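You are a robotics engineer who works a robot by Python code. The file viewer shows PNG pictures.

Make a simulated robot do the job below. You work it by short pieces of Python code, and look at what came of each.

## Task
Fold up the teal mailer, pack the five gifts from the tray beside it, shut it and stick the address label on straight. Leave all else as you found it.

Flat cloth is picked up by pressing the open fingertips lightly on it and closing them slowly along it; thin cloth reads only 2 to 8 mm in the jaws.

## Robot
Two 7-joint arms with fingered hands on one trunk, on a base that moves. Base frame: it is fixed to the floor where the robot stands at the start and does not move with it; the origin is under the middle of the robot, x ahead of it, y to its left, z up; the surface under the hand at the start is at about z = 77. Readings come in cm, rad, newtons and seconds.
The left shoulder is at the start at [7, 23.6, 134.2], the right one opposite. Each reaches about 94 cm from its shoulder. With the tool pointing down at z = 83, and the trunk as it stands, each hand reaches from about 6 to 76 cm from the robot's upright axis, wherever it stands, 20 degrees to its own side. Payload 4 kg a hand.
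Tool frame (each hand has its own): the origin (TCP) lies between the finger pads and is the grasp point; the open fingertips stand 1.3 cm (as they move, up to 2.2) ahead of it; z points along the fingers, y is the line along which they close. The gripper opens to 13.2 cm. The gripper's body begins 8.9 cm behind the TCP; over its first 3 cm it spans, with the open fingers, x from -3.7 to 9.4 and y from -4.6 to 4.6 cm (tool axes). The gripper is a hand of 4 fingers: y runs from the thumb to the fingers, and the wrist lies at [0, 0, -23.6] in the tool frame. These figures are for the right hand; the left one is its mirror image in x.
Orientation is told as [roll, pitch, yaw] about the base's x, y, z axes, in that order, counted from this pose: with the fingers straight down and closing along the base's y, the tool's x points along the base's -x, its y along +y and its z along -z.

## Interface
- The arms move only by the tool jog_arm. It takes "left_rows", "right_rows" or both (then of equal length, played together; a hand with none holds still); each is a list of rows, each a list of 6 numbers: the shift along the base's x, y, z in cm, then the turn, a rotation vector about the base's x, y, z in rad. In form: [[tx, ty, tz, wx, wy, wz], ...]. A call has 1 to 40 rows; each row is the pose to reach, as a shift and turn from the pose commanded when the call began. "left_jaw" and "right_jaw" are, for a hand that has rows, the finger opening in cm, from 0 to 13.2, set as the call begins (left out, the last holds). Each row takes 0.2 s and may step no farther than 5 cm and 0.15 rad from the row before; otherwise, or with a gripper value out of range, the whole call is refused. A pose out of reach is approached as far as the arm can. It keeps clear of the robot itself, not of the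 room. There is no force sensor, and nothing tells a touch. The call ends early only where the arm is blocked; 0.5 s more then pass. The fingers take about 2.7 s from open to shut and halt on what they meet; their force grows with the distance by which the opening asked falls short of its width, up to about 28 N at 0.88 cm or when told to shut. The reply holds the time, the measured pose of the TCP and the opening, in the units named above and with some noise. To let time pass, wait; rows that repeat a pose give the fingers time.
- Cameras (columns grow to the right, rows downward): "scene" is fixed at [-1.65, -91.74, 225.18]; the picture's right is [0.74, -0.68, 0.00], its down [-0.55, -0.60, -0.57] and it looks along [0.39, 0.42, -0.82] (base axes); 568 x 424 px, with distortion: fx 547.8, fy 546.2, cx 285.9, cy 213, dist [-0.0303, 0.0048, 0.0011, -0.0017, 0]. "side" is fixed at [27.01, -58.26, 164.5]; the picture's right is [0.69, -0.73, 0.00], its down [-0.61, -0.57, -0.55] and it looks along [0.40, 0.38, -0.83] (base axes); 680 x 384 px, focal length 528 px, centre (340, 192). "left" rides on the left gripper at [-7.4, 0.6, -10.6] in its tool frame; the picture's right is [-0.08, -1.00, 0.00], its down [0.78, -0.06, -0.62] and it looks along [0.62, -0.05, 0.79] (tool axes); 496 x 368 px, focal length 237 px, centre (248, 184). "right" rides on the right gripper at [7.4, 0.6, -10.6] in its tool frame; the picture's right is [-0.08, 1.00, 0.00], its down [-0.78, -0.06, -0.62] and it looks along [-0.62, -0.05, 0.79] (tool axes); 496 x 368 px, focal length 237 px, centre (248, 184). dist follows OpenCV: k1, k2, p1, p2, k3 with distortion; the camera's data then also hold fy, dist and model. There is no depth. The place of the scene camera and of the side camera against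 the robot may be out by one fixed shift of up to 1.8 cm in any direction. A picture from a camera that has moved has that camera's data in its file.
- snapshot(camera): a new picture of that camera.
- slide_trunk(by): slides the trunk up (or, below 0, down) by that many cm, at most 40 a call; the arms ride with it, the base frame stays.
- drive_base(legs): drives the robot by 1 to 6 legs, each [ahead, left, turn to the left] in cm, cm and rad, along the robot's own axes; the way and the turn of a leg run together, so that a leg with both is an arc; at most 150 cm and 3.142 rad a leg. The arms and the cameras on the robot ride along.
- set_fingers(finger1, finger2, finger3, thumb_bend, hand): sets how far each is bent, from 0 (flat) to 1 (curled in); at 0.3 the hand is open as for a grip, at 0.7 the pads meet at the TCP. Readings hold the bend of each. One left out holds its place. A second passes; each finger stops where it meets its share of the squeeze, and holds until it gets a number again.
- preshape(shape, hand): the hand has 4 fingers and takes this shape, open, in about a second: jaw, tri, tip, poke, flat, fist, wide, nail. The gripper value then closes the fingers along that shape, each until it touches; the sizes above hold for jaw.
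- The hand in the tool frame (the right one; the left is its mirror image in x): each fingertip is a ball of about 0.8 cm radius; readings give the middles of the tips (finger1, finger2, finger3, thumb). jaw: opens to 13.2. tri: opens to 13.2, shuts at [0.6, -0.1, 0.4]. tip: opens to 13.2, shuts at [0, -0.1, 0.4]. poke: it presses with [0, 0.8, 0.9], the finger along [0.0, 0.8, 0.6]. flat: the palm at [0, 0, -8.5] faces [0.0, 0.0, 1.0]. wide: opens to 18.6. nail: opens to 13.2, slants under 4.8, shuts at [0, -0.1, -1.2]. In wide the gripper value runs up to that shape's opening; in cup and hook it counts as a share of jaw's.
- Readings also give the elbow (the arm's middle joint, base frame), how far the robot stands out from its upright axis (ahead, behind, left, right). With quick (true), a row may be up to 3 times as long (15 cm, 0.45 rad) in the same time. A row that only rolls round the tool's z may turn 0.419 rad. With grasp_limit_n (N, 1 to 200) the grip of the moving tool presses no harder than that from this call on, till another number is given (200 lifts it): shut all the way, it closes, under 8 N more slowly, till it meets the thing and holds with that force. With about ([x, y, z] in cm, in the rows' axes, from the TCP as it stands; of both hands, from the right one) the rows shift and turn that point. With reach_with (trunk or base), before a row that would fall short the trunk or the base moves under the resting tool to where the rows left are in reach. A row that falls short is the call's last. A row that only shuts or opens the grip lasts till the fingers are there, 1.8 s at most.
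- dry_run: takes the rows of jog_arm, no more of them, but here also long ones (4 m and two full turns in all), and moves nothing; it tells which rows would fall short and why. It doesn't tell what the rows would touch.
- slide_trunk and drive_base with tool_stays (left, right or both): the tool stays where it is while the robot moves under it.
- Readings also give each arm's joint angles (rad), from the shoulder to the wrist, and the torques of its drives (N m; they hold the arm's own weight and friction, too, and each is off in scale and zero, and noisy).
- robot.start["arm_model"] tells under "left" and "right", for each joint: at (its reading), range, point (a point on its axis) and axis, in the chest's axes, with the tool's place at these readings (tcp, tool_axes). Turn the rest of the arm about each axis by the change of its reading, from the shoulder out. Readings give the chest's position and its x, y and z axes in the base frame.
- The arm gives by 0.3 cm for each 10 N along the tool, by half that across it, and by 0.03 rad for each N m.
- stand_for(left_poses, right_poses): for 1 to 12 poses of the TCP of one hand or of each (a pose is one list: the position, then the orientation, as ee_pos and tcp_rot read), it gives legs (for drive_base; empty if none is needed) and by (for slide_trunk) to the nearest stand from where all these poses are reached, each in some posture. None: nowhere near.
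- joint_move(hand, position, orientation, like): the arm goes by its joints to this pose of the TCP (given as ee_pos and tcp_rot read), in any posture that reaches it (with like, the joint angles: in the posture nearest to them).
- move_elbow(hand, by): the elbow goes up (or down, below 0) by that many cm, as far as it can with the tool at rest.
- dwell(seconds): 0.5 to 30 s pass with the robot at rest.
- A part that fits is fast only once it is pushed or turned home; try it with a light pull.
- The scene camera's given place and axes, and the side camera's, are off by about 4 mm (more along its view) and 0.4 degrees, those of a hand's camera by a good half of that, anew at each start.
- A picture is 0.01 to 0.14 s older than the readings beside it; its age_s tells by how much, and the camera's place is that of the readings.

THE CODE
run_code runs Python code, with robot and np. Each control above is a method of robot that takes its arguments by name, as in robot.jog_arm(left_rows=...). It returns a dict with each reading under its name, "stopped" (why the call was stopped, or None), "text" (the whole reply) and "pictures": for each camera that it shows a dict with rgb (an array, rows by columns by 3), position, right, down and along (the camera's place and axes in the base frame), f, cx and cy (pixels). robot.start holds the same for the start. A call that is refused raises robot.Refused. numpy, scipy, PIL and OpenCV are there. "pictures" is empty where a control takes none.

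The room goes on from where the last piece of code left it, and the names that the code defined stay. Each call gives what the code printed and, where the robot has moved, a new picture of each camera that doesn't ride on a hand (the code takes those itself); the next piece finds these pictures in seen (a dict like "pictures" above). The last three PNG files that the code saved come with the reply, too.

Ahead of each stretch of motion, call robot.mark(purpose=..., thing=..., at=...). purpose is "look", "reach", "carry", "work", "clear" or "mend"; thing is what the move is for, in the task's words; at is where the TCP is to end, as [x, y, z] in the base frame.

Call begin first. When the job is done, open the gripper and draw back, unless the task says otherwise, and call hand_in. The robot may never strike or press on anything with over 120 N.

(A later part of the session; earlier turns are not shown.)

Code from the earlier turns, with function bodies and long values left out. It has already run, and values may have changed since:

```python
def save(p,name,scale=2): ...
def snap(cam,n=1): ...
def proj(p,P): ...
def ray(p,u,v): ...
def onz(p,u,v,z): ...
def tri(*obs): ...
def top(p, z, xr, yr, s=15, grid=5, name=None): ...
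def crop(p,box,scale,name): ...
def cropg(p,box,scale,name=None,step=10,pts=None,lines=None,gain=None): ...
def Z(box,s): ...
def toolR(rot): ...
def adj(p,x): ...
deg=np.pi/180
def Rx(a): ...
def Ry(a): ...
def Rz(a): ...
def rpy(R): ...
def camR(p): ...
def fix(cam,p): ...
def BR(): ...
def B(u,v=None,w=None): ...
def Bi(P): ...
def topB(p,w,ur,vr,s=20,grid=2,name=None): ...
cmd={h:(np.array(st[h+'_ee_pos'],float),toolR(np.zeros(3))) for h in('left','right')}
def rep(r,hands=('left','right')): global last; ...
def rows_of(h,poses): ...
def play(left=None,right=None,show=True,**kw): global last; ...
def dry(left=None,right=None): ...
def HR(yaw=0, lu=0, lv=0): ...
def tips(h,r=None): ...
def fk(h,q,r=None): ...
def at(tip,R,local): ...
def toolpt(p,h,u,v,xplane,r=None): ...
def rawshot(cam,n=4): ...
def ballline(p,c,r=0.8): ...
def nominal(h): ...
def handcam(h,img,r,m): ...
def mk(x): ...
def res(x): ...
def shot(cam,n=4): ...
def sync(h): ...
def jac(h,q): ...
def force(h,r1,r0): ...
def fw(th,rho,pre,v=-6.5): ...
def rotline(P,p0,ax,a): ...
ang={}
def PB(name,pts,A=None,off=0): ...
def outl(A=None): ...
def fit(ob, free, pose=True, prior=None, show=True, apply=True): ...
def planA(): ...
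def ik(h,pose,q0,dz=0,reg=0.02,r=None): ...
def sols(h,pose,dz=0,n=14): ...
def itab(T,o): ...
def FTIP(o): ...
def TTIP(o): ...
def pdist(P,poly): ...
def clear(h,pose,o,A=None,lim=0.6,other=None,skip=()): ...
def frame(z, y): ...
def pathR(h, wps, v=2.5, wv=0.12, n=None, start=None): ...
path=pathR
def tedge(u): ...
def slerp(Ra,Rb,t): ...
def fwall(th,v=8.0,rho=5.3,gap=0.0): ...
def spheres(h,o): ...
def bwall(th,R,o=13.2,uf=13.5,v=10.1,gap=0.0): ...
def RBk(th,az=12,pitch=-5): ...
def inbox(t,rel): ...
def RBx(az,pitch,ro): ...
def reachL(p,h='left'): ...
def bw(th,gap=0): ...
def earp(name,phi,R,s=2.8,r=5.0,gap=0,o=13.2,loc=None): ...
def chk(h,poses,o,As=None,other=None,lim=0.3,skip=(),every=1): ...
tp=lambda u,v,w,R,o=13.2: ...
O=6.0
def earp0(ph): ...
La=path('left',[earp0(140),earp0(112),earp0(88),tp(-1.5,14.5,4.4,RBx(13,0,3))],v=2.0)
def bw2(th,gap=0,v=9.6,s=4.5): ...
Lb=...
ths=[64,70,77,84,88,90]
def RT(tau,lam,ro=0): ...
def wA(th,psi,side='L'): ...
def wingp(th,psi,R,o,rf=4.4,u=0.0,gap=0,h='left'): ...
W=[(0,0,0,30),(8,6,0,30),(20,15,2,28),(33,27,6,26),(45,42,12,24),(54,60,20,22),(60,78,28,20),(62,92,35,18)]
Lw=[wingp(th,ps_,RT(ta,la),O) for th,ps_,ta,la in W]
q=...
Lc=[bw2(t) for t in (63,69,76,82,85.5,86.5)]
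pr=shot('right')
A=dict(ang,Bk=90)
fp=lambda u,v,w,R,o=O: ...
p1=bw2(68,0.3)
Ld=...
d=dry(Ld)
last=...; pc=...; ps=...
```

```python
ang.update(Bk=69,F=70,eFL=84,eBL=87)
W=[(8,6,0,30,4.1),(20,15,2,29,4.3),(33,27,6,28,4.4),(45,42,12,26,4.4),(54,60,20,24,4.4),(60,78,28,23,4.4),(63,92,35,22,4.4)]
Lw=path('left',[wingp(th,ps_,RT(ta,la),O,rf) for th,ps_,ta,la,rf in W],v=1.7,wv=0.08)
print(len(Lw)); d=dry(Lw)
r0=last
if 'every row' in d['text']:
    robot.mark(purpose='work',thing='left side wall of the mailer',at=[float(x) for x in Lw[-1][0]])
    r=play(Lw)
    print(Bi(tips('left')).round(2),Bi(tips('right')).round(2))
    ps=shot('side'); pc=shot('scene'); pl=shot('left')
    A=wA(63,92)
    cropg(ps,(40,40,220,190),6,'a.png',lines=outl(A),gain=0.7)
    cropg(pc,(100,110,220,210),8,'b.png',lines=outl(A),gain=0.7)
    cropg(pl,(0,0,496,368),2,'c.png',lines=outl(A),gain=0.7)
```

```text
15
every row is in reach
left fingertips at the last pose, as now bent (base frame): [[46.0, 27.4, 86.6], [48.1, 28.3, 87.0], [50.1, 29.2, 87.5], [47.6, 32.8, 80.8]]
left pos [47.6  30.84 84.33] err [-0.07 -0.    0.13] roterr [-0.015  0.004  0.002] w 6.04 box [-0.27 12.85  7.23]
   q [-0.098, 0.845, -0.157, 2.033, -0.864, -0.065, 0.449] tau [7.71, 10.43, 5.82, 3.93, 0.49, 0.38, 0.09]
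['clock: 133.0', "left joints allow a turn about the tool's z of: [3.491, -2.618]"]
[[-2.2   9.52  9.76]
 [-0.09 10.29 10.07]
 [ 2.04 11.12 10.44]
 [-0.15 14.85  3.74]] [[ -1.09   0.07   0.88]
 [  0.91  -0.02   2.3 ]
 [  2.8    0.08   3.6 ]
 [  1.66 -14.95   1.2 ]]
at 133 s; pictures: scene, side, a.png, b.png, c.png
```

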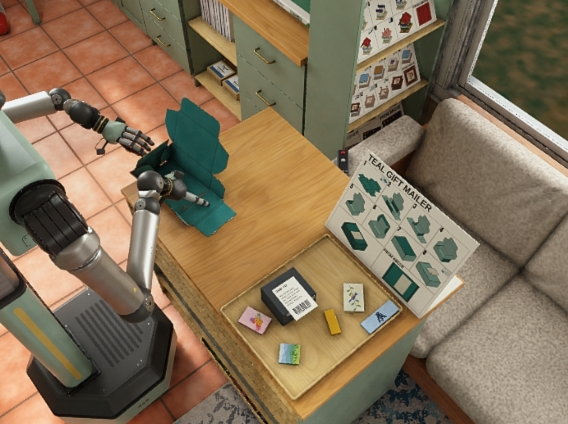

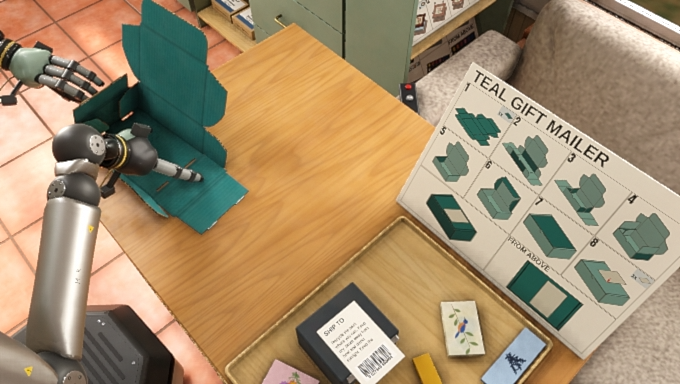

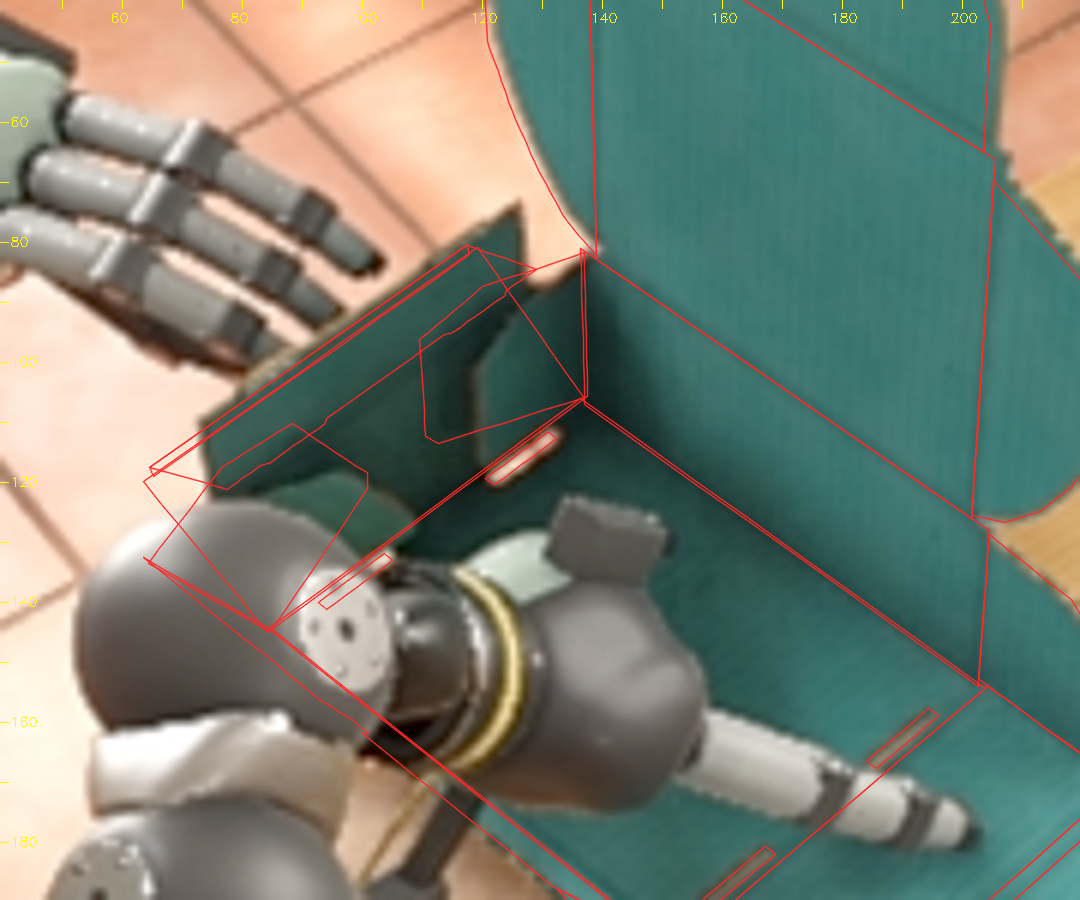

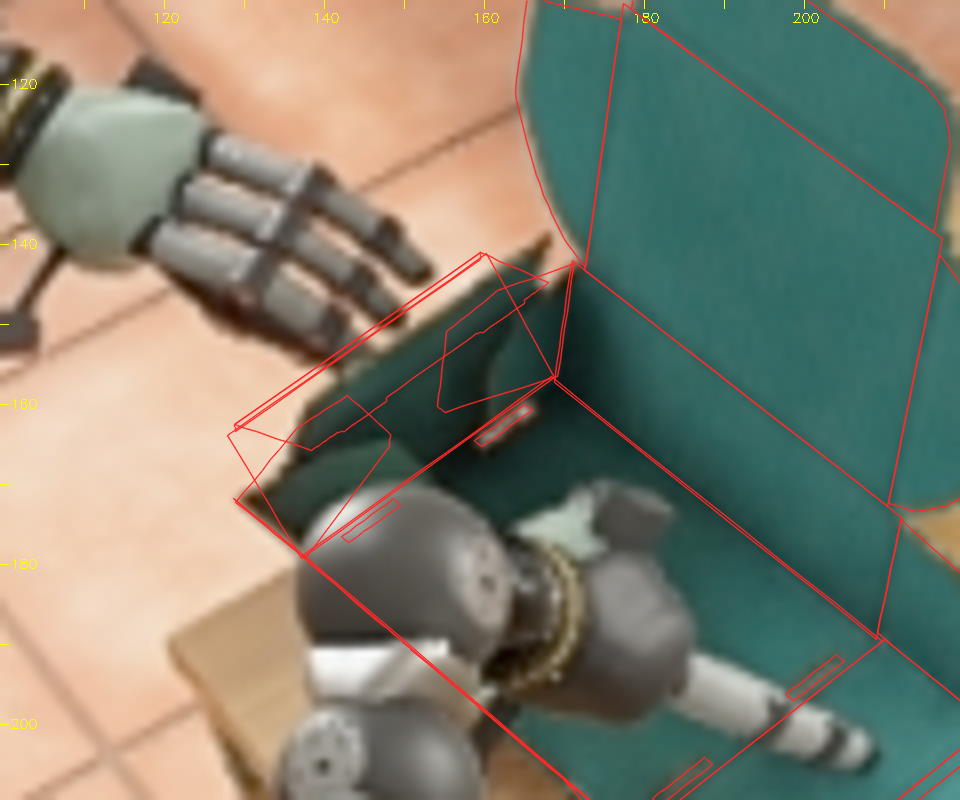

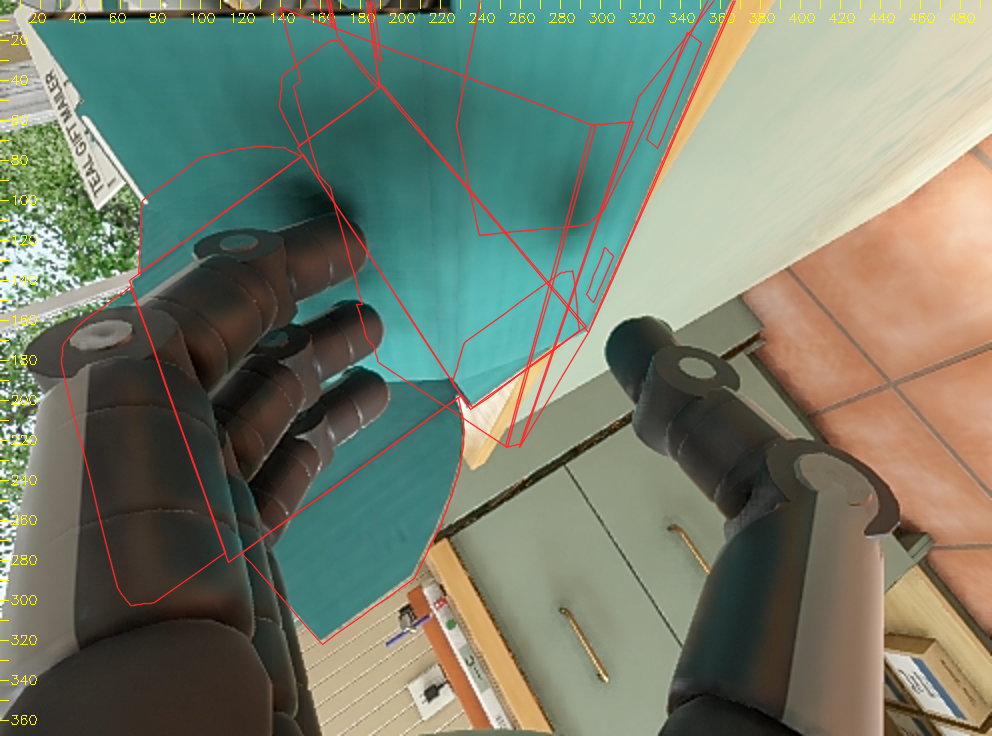

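```python
za=Z((40,40),6); zb=Z((100,110),8); zl=Z((0,0),2)
ang.update(oL=102,sL=10,iL=10,eBL=108,eFL=108)
ob=[(ps,za(520,202),'iL',(6.3,24.25)),(ps,za(197,420),'iL',(-6.3,24.25)),(pc,zb(549,238),'iL',(6.3,24.25)),
(pl,zl(470,403),'oL',(7.03,17.35)),(pl,zl(20,14),'iL',(-6.3,24.25)),(pl,zl(300,13),'iL',[(-6.65,18),(-6.3,24.25)]),(pl,zl(400,381),'iL',[(6.65,18),(6.3,24.25)]),
(ps,za(476,372),'eBL',(11.65,16.95)),(ps,za(478,450),'eBL',(7.7,16.95)),(ps,za(410,515),'eFL',(-11.65,16.95)),(ps,za(352,474),'eFL',(-13.05,14.5))]
fit(ob,['oL','sL','iL','eBL','eFL'],pose=False)
cropg(ps,(40,40,220,190),6,'a.png',lines=outl(),gain=0.7)
cropg(pl,(0,0,496,368),2,'c.png',lines=outl(),gain=0.7)
print(clear('left',(np.array(last['left_ee_pos']),toolR(last['left_tcp_rot'])),O,lim=1.5))
print(force('left',last,r0))
```

```text
c [48.85 18.05 77.1 ] yaw 4.4 {'oL': np.float64(96.1), 'sL': np.float64(23.6), 'iL': np.float64(-3.8), 'eBL': np.float64(108.4), 'eFL': np.float64(123.3)} res [ -0.5   0.   -0.1   1.   -0.2  -0.4  -5.8  -9.5   8.4   5.5   1.5   0.    0.2   0.   -0.6  -0.6  -0.1   2.5 -10.1  -1.2 -15.8   7.6]
{'f1dist/iL': 0.37, 'f1tip/iL': -0.0, 'f2dist/iL': 1.23, 'f2tip/iL': 0.85}
[-6.713  5.489  4.415]
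at 133 s; pictures: a.png, c.png
```

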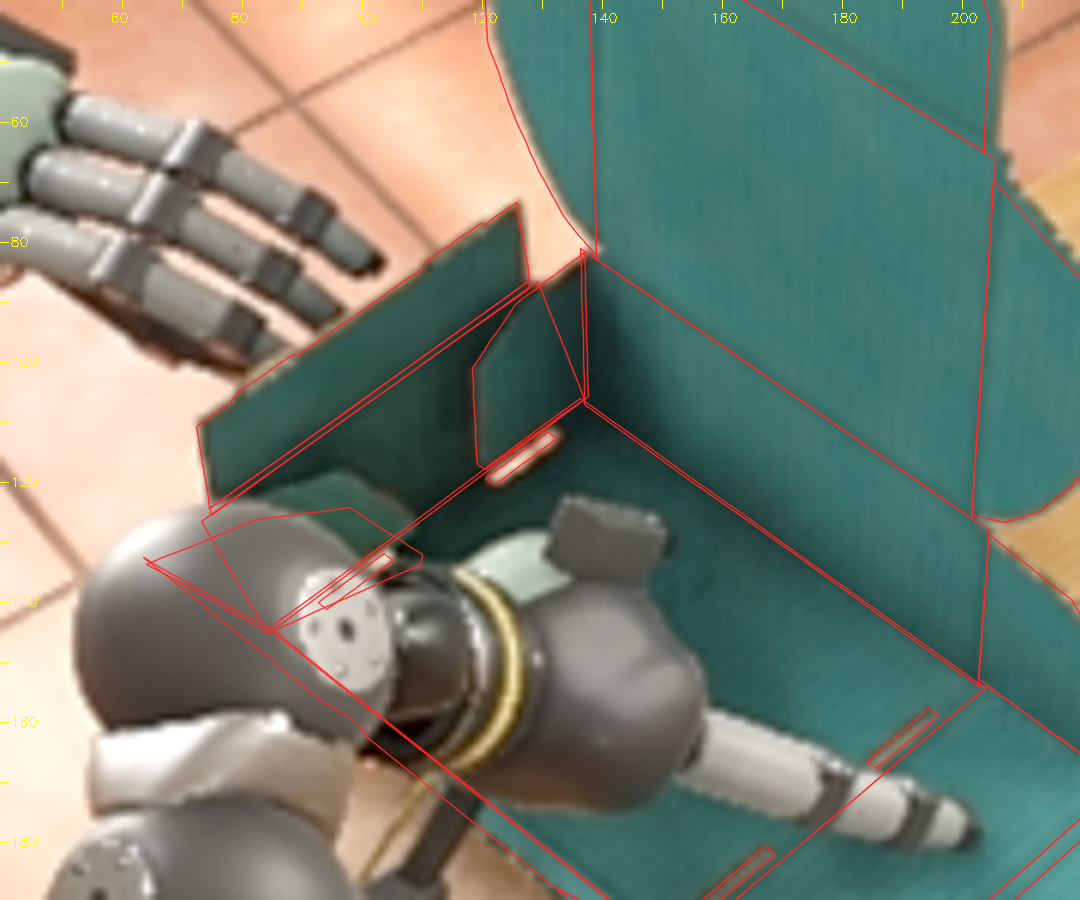

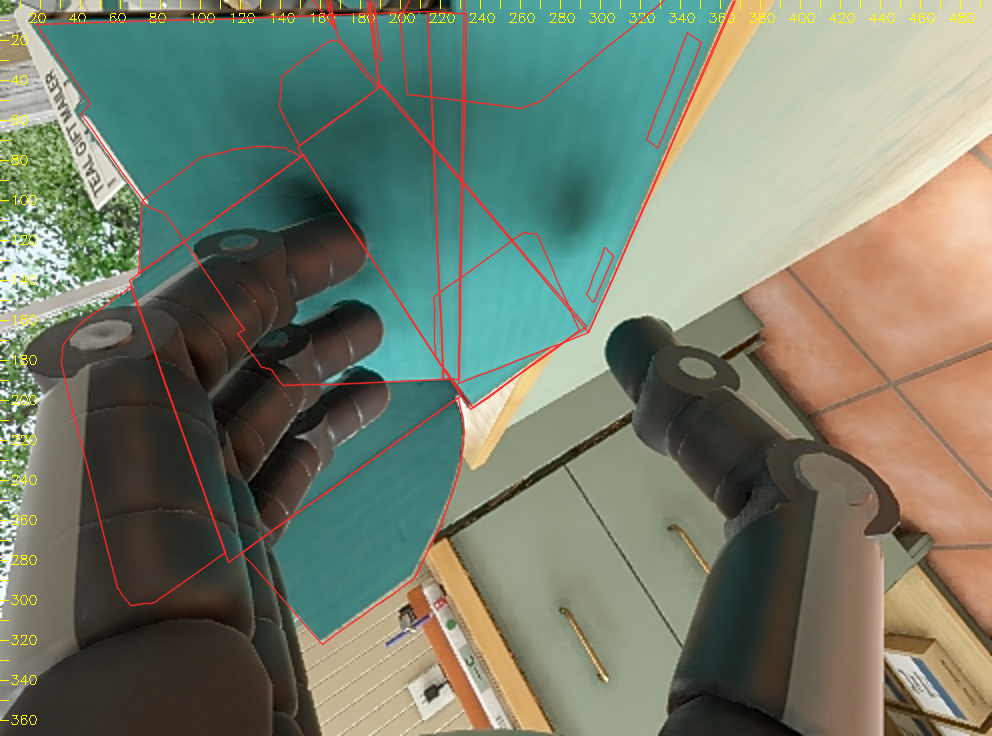

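```python
W=[(84,19,30,22,4.3),(79,20,28,22,5.1),(79,34,31,22,5.1),(78,52,36,22,5.1),(76,70,41,22,5.0),(74,86,45,22,5.0)]
P=[wingp(th,ps_,RT(ta,la),O,rf) for th,ps_,ta,la,rf in W]
chk('left',P,O,[wA(w[0],w[1]) for w in W],lim=0.8,other=('right',cmd['right'],13.2))
for p in P: print(np.round(Bi(p[0]+p[1]@np.array([2.3,FTIP(O)[1],FTIP(O)[2]])),1),np.round(Bi(p[0]+p[1]@np.array([-2.3,FTIP(O)[1],FTIP(O)[2]])),1),np.round(Bi(p[0]+p[1]@TTIP(O)),1))
Lw=path('left',P,v=1.1,wv=0.08)
print(len(Lw)); d=dry(Lw)
if 'every row' in d['text']:
    robot.mark(purpose='work',thing='left side wall of the mailer',at=[float(x) for x in Lw[-1][0]])
    r=play(Lw)
    print(Bi(tips('left')).round(2))
    ps=shot('side'); pc=shot('scene'); pl=shot('left')
    ang.update(eBL=92,eFL=92); ang.update(wA(74,86))
    cropg(ps,(40,40,220,190),6,'a.png',lines=outl(),gain=0.7)
    cropg(pc,(100,110,220,210),8,'b.png',lines=outl(),gain=0.7)
    cropg(pl,(0,0,496,368),2,'c.png',lines=outl(),gain=0.7)
```

```text
0 [-0.2 14.5  8.8] {'f1dist/iL': 0.32, 'f1tip/iL': -0.0}
1 [-0.2 15.2  9.4] {'f1dist/iL': 0.3, 'f1tip/iL': -0.0}
2 [-0.2 14.   9.6] {'f1dist/iL': 0.38, 'f1tip/iL': -0.0}
3 [-0.2 12.7  9.4] {'f1dist/iL': 0.44, 'f1tip/iL': 0.0}
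4 [-0.2 11.8  8.8] {'f1dist/iL': 0.49, 'f1tip/iL': -0.0}
5 [-0.2 11.2  8. ] {'thtip/oL': 0.55, 'f1dist/iL': 0.51, 'f1tip/iL': -0.0, 'f2tip/iL': 0.78}
[ 2.1 12.9 12.3] [-2.1 11.4 11.4] [-0.  16.1  5.2]
[ 2.1 13.7 12.9] [-2.1 12.2 12.1] [-0.  16.7  5.7]
[ 2.1 12.3 13. ] [-2.1 10.9 12.1] [-0.  15.7  6. ]
[ 2.1 10.8 12.7] [-2.1  9.4 11.7] [-0.  14.7  6. ]
[ 2.1  9.6 11.9] [-2.1  8.3 10.7] [-0.  14.1  5.5]
[ 2.1  8.8 10.9] [-2.1  7.6  9.7] [-0.  13.7  4.9]
9
every row is in reach
left fingertips at the last pose, as now bent (base frame): [[46.1, 25.4, 86.9], [48.2, 26.2, 87.5], [50.3, 27.0, 88.0], [47.7, 31.8, 82.0]]
left pos [47.78 29.22 85.13] err [-0.01  0.    0.08] roterr [-0.015 -0.003 -0.003] w 6.14 box [-0.21 11.22  8.03]
   q [0.049, 0.85, -0.262, 2.128, -0.965, -0.297, 0.56] tau [9.05, 9.57, 6.06, 3.36, 0.68, 0.09, 0.14]
['clock: 135.3', "left joints allow a turn about the tool's z of: [3.665, -2.443]"]
[[-2.16  7.26 10.02]
 [-0.07  8.21 10.39]
 [ 2.06  8.95 10.91]
 [-0.06 13.79  4.94]]
at 135 s; pictures: scene, side, a.png, b.png, c.png
```

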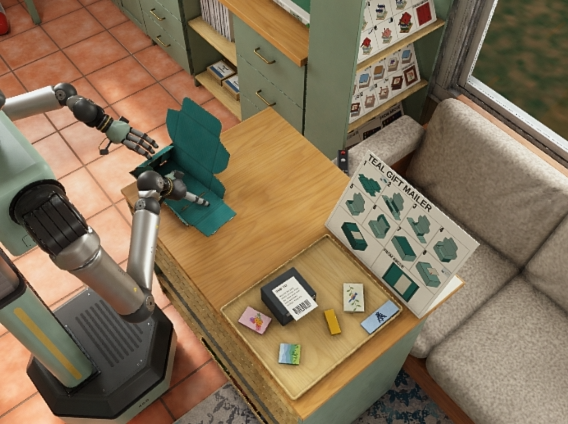

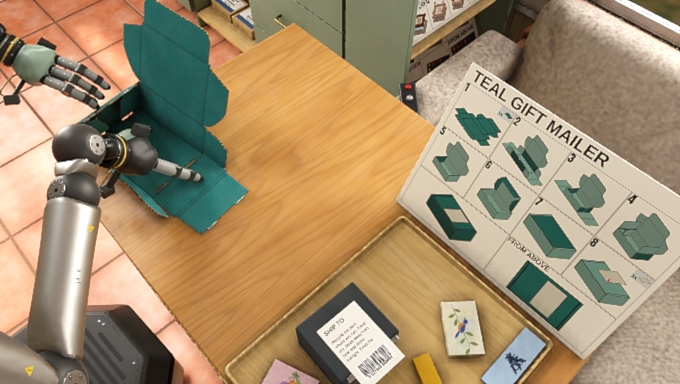

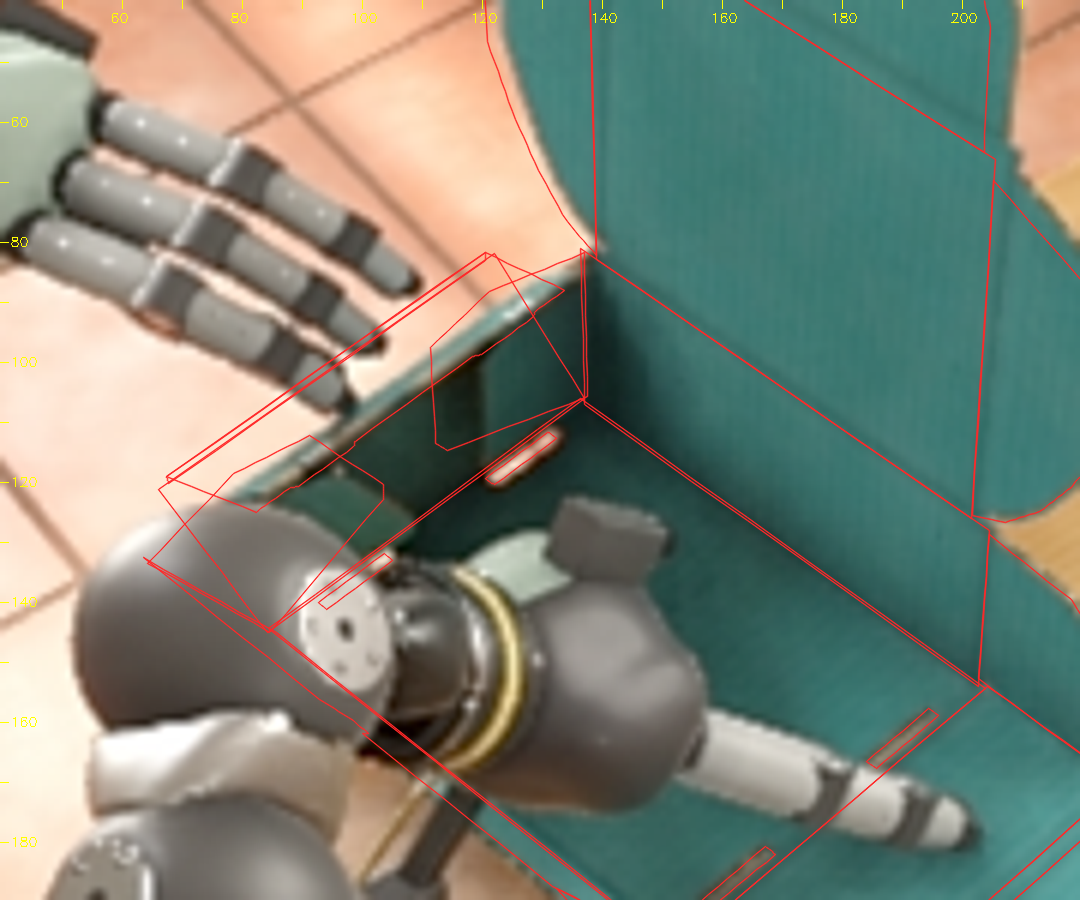

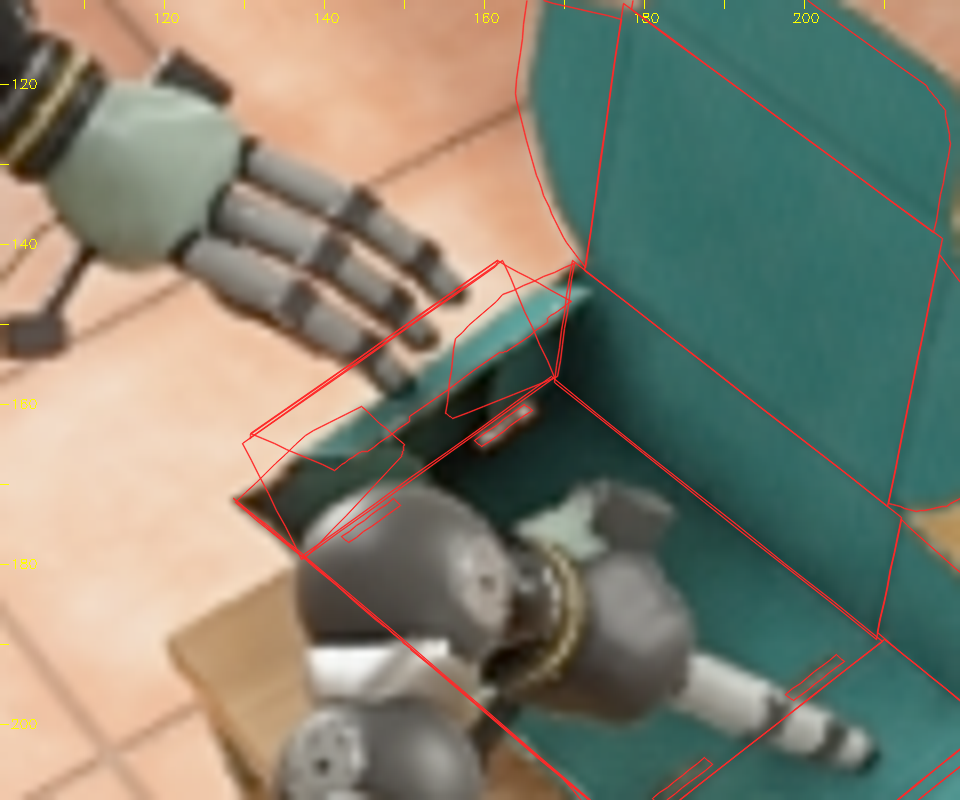

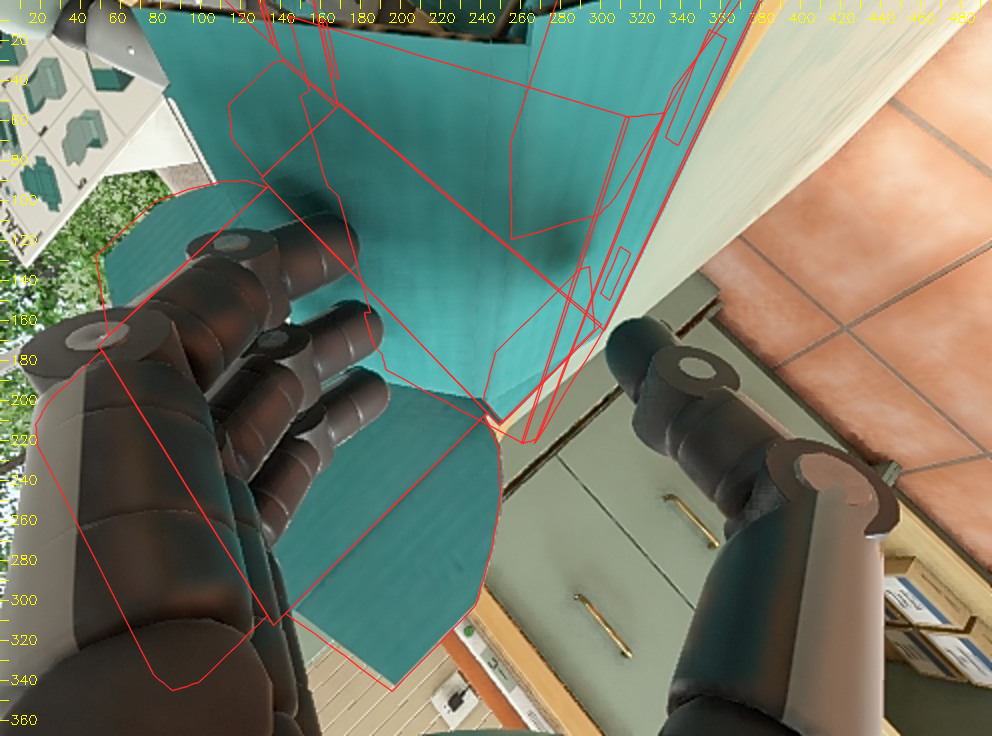

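```python
ang.update(oL=98,sL=18,iL=18,eBL=110,eFL=110)
ob=[(ps,za(571,268),'iL',(6.3,24.25)),(pc,zb(592,290),'iL',(6.3,24.25)),(pc,zb(350,462),'iL',(-6.3,24.25)),
(pl,zl(300,27),'iL',[(-6.65,18),(-6.3,24.25)]),(pl,zl(440,395),'iL',[(6.65,18),(6.3,24.25)]),(pl,zl(165,90),'iL',[(-6.3,24.25),(6.3,24.25)]),(pl,zl(526,44),'sL',(-6.65,17.35)),(pl,zl(487,400),'sL',(6.65,17.35)),
(pl,zl(493,44),'sL',[(-6.65,18),(6.65,18)]),
(ps,za(484,420),'eBL',[(7.7,16.95),(11.65,16.95)]),(ps,za(412,535),'eFL',(-11.65,16.95))]
fit(ob,['oL','sL','iL','eBL','eFL'],pose=False)
ang['Bk']=67
cropg(ps,(70,60,170,150),10,'a.png',lines=outl(),gain=0.55)
cropg(pc,(120,130,190,190),14,'b.png',lines=outl(),gain=0.55)
cropg(pl,(100,0,400,240),3,'c.png',lines=outl(),gain=0.7)
print(clear('left',(np.array(last['left_ee_pos']),toolR(last['left_tcp_rot'])),O,lim=1.5))
```

```text
c [48.85 18.05 77.1 ] yaw 4.4 {'oL': np.float64(97.5), 'sL': np.float64(15.1), 'iL': np.float64(27.0), 'eBL': np.float64(111.5), 'eFL': np.float64(132.9)} res [  0.3  -0.6  -0.7  -0.6  -0.4  -0.8   0.5   0.   -0.    0.    0.6   0.    2.2  -2.8   0.5  -2.    0.1   0.    0.    0.  -10.    0.1]
{'f1dist/iL': 0.17, 'f1tip/iL': -0.28, 'f2dist/iL': 1.02, 'f2tip/iL': 0.57, 'f3tip/iL': 1.43}
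at 135 s; pictures: a.png, b.png, c.png
```

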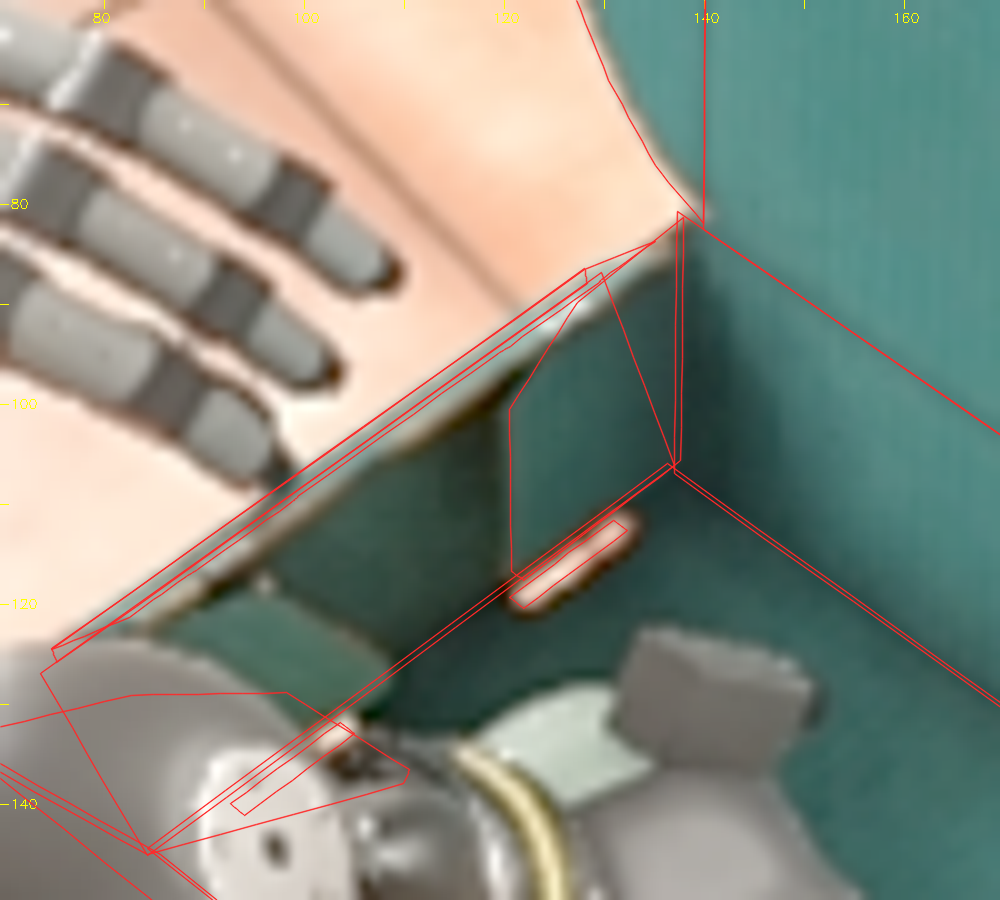

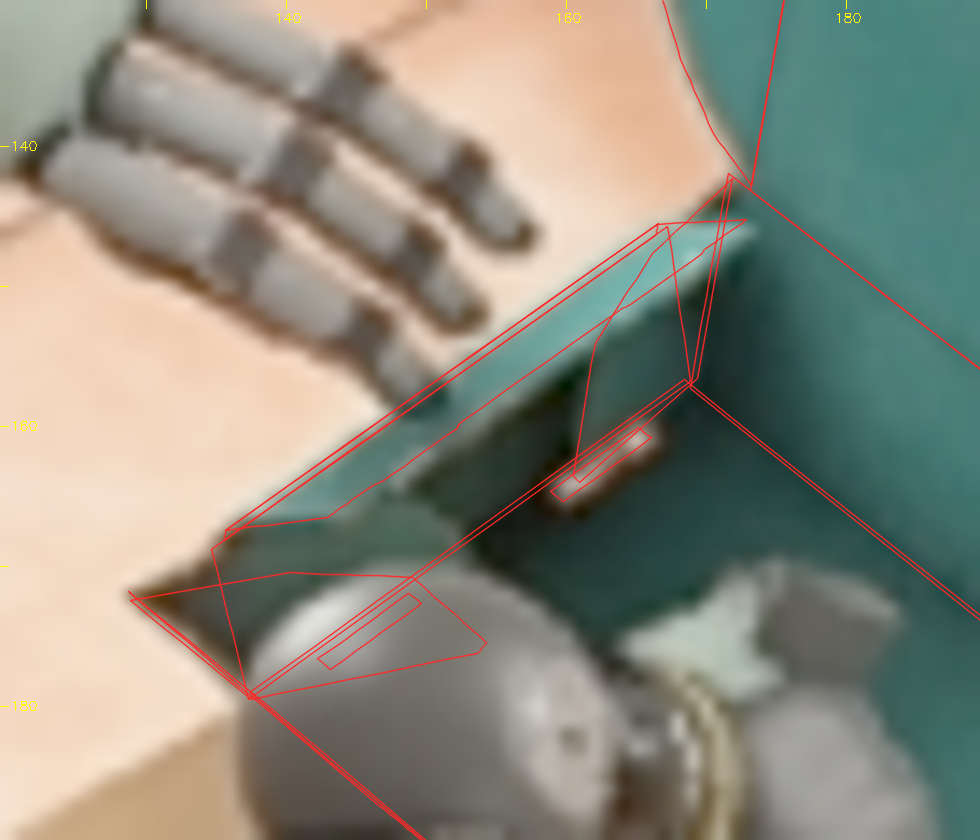

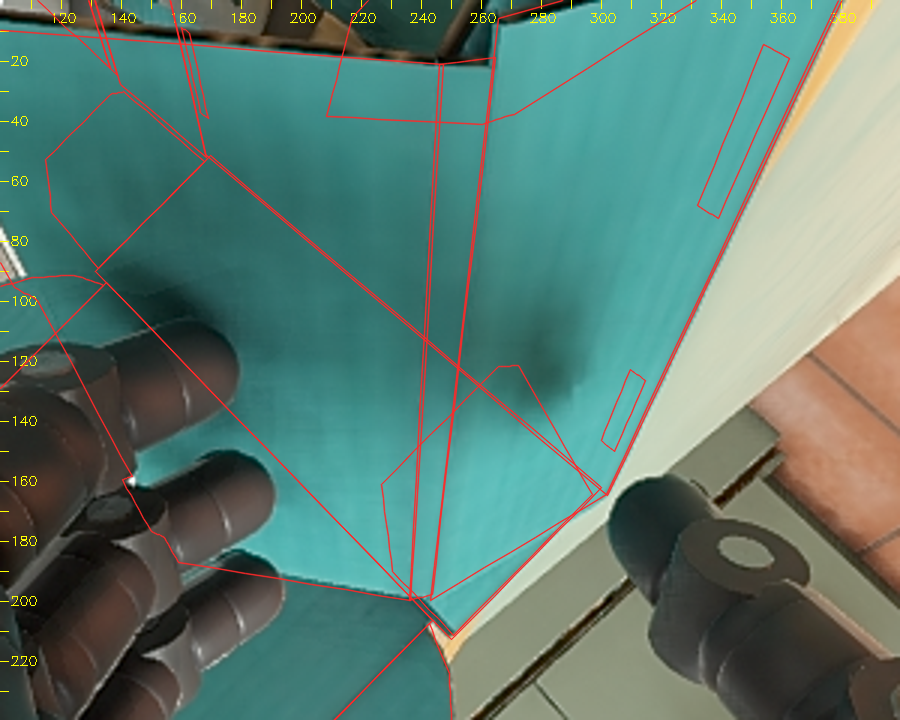

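```python
ang.update(eFL=108,sL=20,iL=22)
W=[(97.5,50,48,22,4.6),(97.5,61,52,22,4.7),(97.5,72,56,22,4.7)]
P=[wingp(th,ps_,RT(ta,la),O,rf) for th,ps_,ta,la,rf in W]
W2=[(92,71,50.5,22,4.7),(86,70,44.5,22,4.7)]
P2=[wingp(th,ps_,RT(ta,la),O,rf) for th,ps_,ta,la,rf in W2]
chk('left',P+P2,O,[wA(w[0],w[1]) for w in W+W2],lim=0.8,other=('right',cmd['right'],13.2))
Lw=path('left',P,v=0.6,wv=0.06); Lw2=path('left',P2,v=0.7,wv=0.07,start=P[-1])
print(len(Lw),len(Lw2)); d=dry(Lw+Lw2)
if 'every row' in d['text']:
    robot.mark(purpose='work',thing='left side wall of the mailer',at=[float(x) for x in Lw2[-1][0]])
    r=play(Lw+Lw2)
    print(Bi(tips('left')).round(2))
    ps=shot('side'); pc=shot('scene'); pl=shot('left')
    ang.update(eBL=95,eFL=95); ang.update(wA(86,70))
    cropg(ps,(70,60,170,150),10,'a.png',lines=outl(),gain=0.55)
    cropg(pc,(120,130,190,190),14,'b.png',lines=outl(),gain=0.55)
    cropg(pl,(100,0,400,240),3,'c.png',lines=outl(),gain=0.7)
```

```text
0 [-0.2  9.8  8.9] {'f1dist/iL': 0.47, 'f1tip/iL': 0.0}
1 [-0.2  9.1  8.5] {'f1dist/iL': 0.49, 'f1tip/iL': -0.0}
2 [-0.2  8.6  7.9] {'thtip/oL': 0.58, 'f1dist/iL': 0.51, 'f1tip/iL': 0.0, 'f2tip/iL': 0.79}
3 [-0.2  9.4  8.1] {'thtip/oL': 0.64, 'f1dist/iL': 0.5, 'f1tip/iL': 0.0, 'f2tip/iL': 0.8}
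4 [-0.2 10.3  8.3] {'thtip/oL': 0.7, 'f1dist/iL': 0.5, 'f1tip/iL': 0.0}
7 4
every row is in reach
left fingertips at the last pose, as now bent (base frame): [[46.3, 24.3, 87.4], [48.3, 25.3, 87.9], [50.4, 26.2, 88.4], [47.8, 30.9, 82.4]]
left pos [47.8  28.32 85.5 ] err [-0.06 -0.01  0.08] roterr [-0.011 -0.002  0.002] w 5.98 box [-0.26 10.32  8.4 ]
   q [0.07, 0.84, -0.286, 2.142, -0.965, -0.323, 0.583] tau [9.4, 9.97, 6.59, 3.41, 1.15, 0.28, 0.15]
['clock: 138.0', "left joints allow a turn about the tool's z of: [3.665, -2.443]"]
[[-2.17  6.67 10.31]
 [-0.1   7.32 10.77]
 [ 2.03  8.07 11.29]
 [-0.13 12.88  5.3 ]]
at 138 s; pictures: scene, side, a.png, b.png, c.png
```

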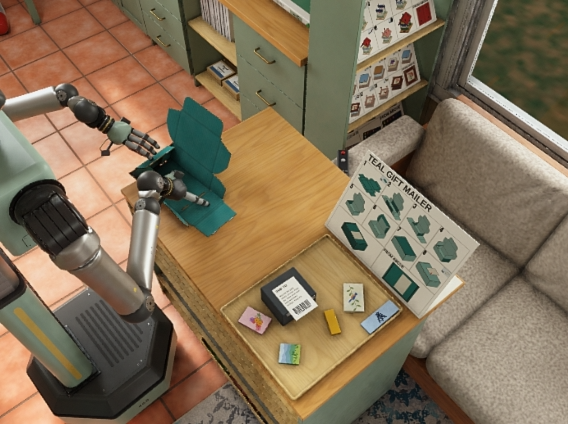

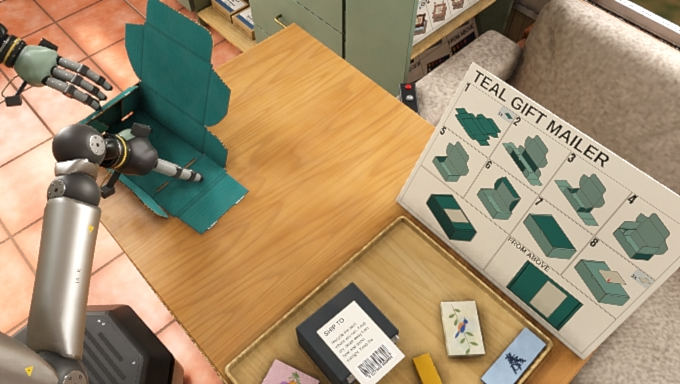

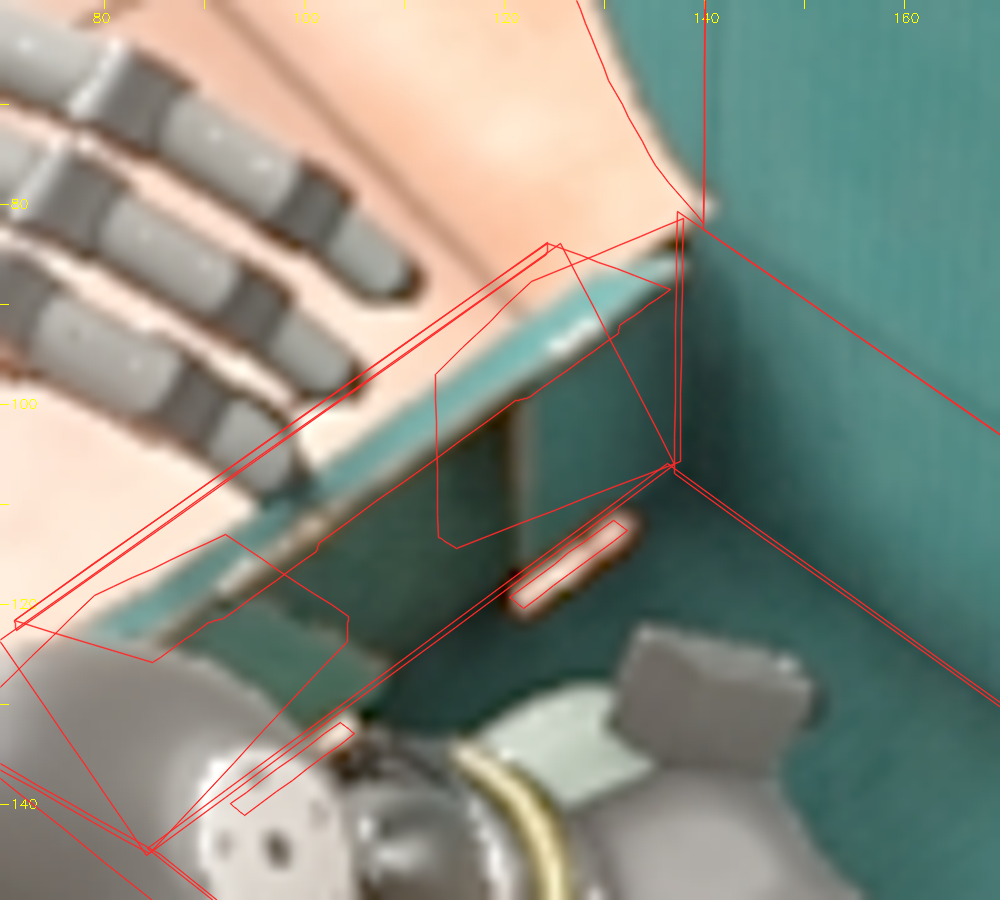

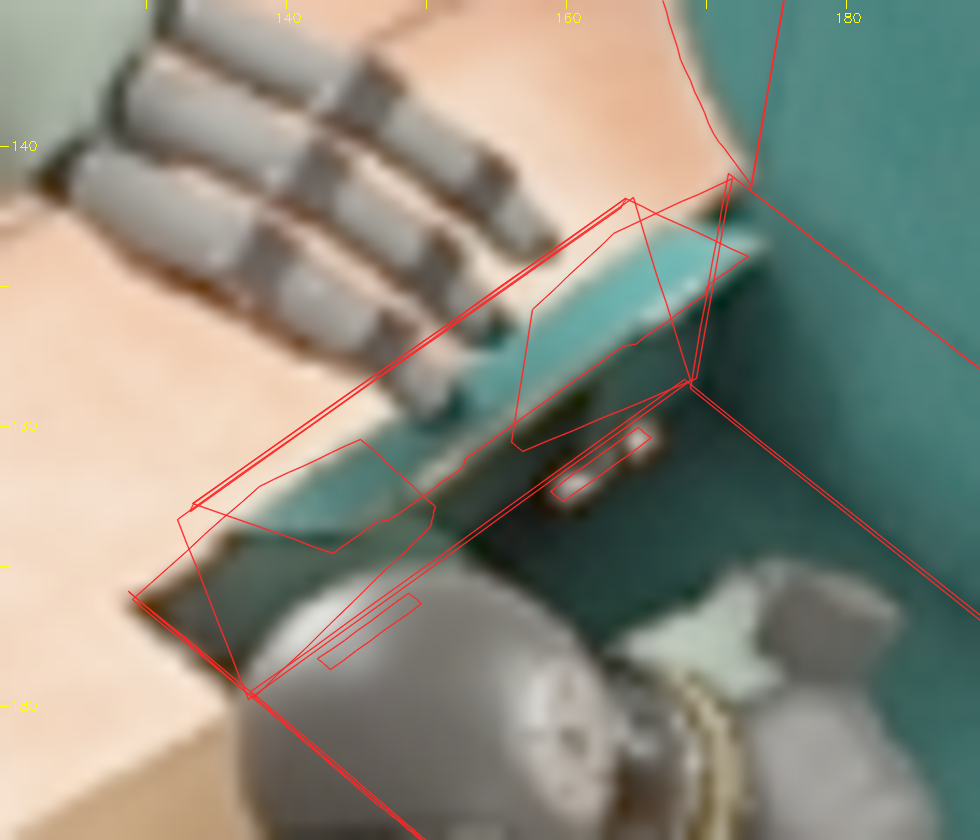

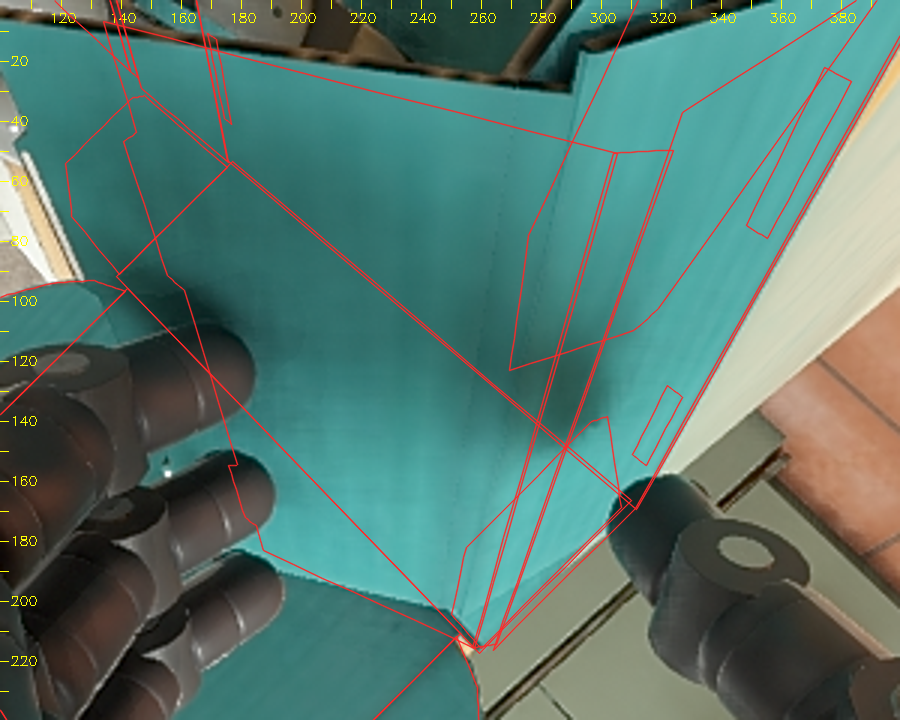

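```python
za=Z((70,60),10); zb=Z((120,130),14); zl=Z((100,0),3)
ang.update(oL=97,sL=22,iL=22,eBL=112,eFL=110)
ob=[(ps,za(688,252),'iL',(6.3,24.25)),(pc,zb(765,240),'iL',(6.3,24.25)),(pc,zb(335,528),'iL',(-6.3,24.25)),
(pl,zl(150,38),'iL',[(-6.65,18),(-6.3,24.25)]),(pl,zl(350,590),'iL',[(6.65,18),(6.3,24.25)]),(pl,zl(50,220),'iL',[(-6.3,24.25),(6.3,24.25)]),(pl,zl(573,93),'sL',(-6.65,17.35)),(pl,zl(446,608),'sL',(6.65,18)),
(pl,zl(513,88),'sL',(-6.65,18)),(pl,zl(583,54),'oL',(-7.03,17.35)),(pl,zl(720,15),'oL',[(-7.03,17.35),(-7.03,10.8)]),
(ps,za(522,480),'eBL',[(7.7,16.95),(11.65,16.95)]),(ps,za(388,668),'eFL',(-7.5,16.8)),(ps,za(716,212),'lid',(13.45,9.65)),(pc,zb(130,600),'F',(-13.5,10.5))]
fit(ob,['oL','sL','iL','eBL','eFL','Bk','F'],pose=False)
cropg(ps,(70,60,170,150),10,'a.png',lines=outl(),gain=0.55)
cropg(pc,(120,130,190,190),14,'b.png',lines=outl(),gain=0.55)
cropg(ps,(20,0,290,250),4,'c.png',lines=outl(),gain=0.7)
print(clear('left',(np.array(last['left_ee_pos']),toolR(last['left_tcp_rot'])),O,lim=1.5))
```

```text
c [48.85 18.05 77.1 ] yaw 4.4 {'oL': np.float64(98.0), 'sL': np.float64(30.7), 'iL': np.float64(12.7), 'eBL': np.float64(112.4), 'eFL': np.float64(108.6), 'Bk': np.float64(63.5), 'F': np.float64(70.0)} res [-1.7  0.7 -0.5 -0.4  0.3  0.4  2.9  0.  -0.1  0.   2.2  0.   1.9 -2.  -2.3 -0.1  2.1 -1.1  0.2 -1.8  2.4  0.   0.   0.  -0.5  0.3  0.3  1.3 -0.1
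 -0.6]
{'f1dist/iL': 0.24, 'f1tip/iL': -0.22, 'f2dist/iL': 1.1, 'f2tip/iL': 0.64}
at 138 s; pictures: a.png, b.png, c.png
```

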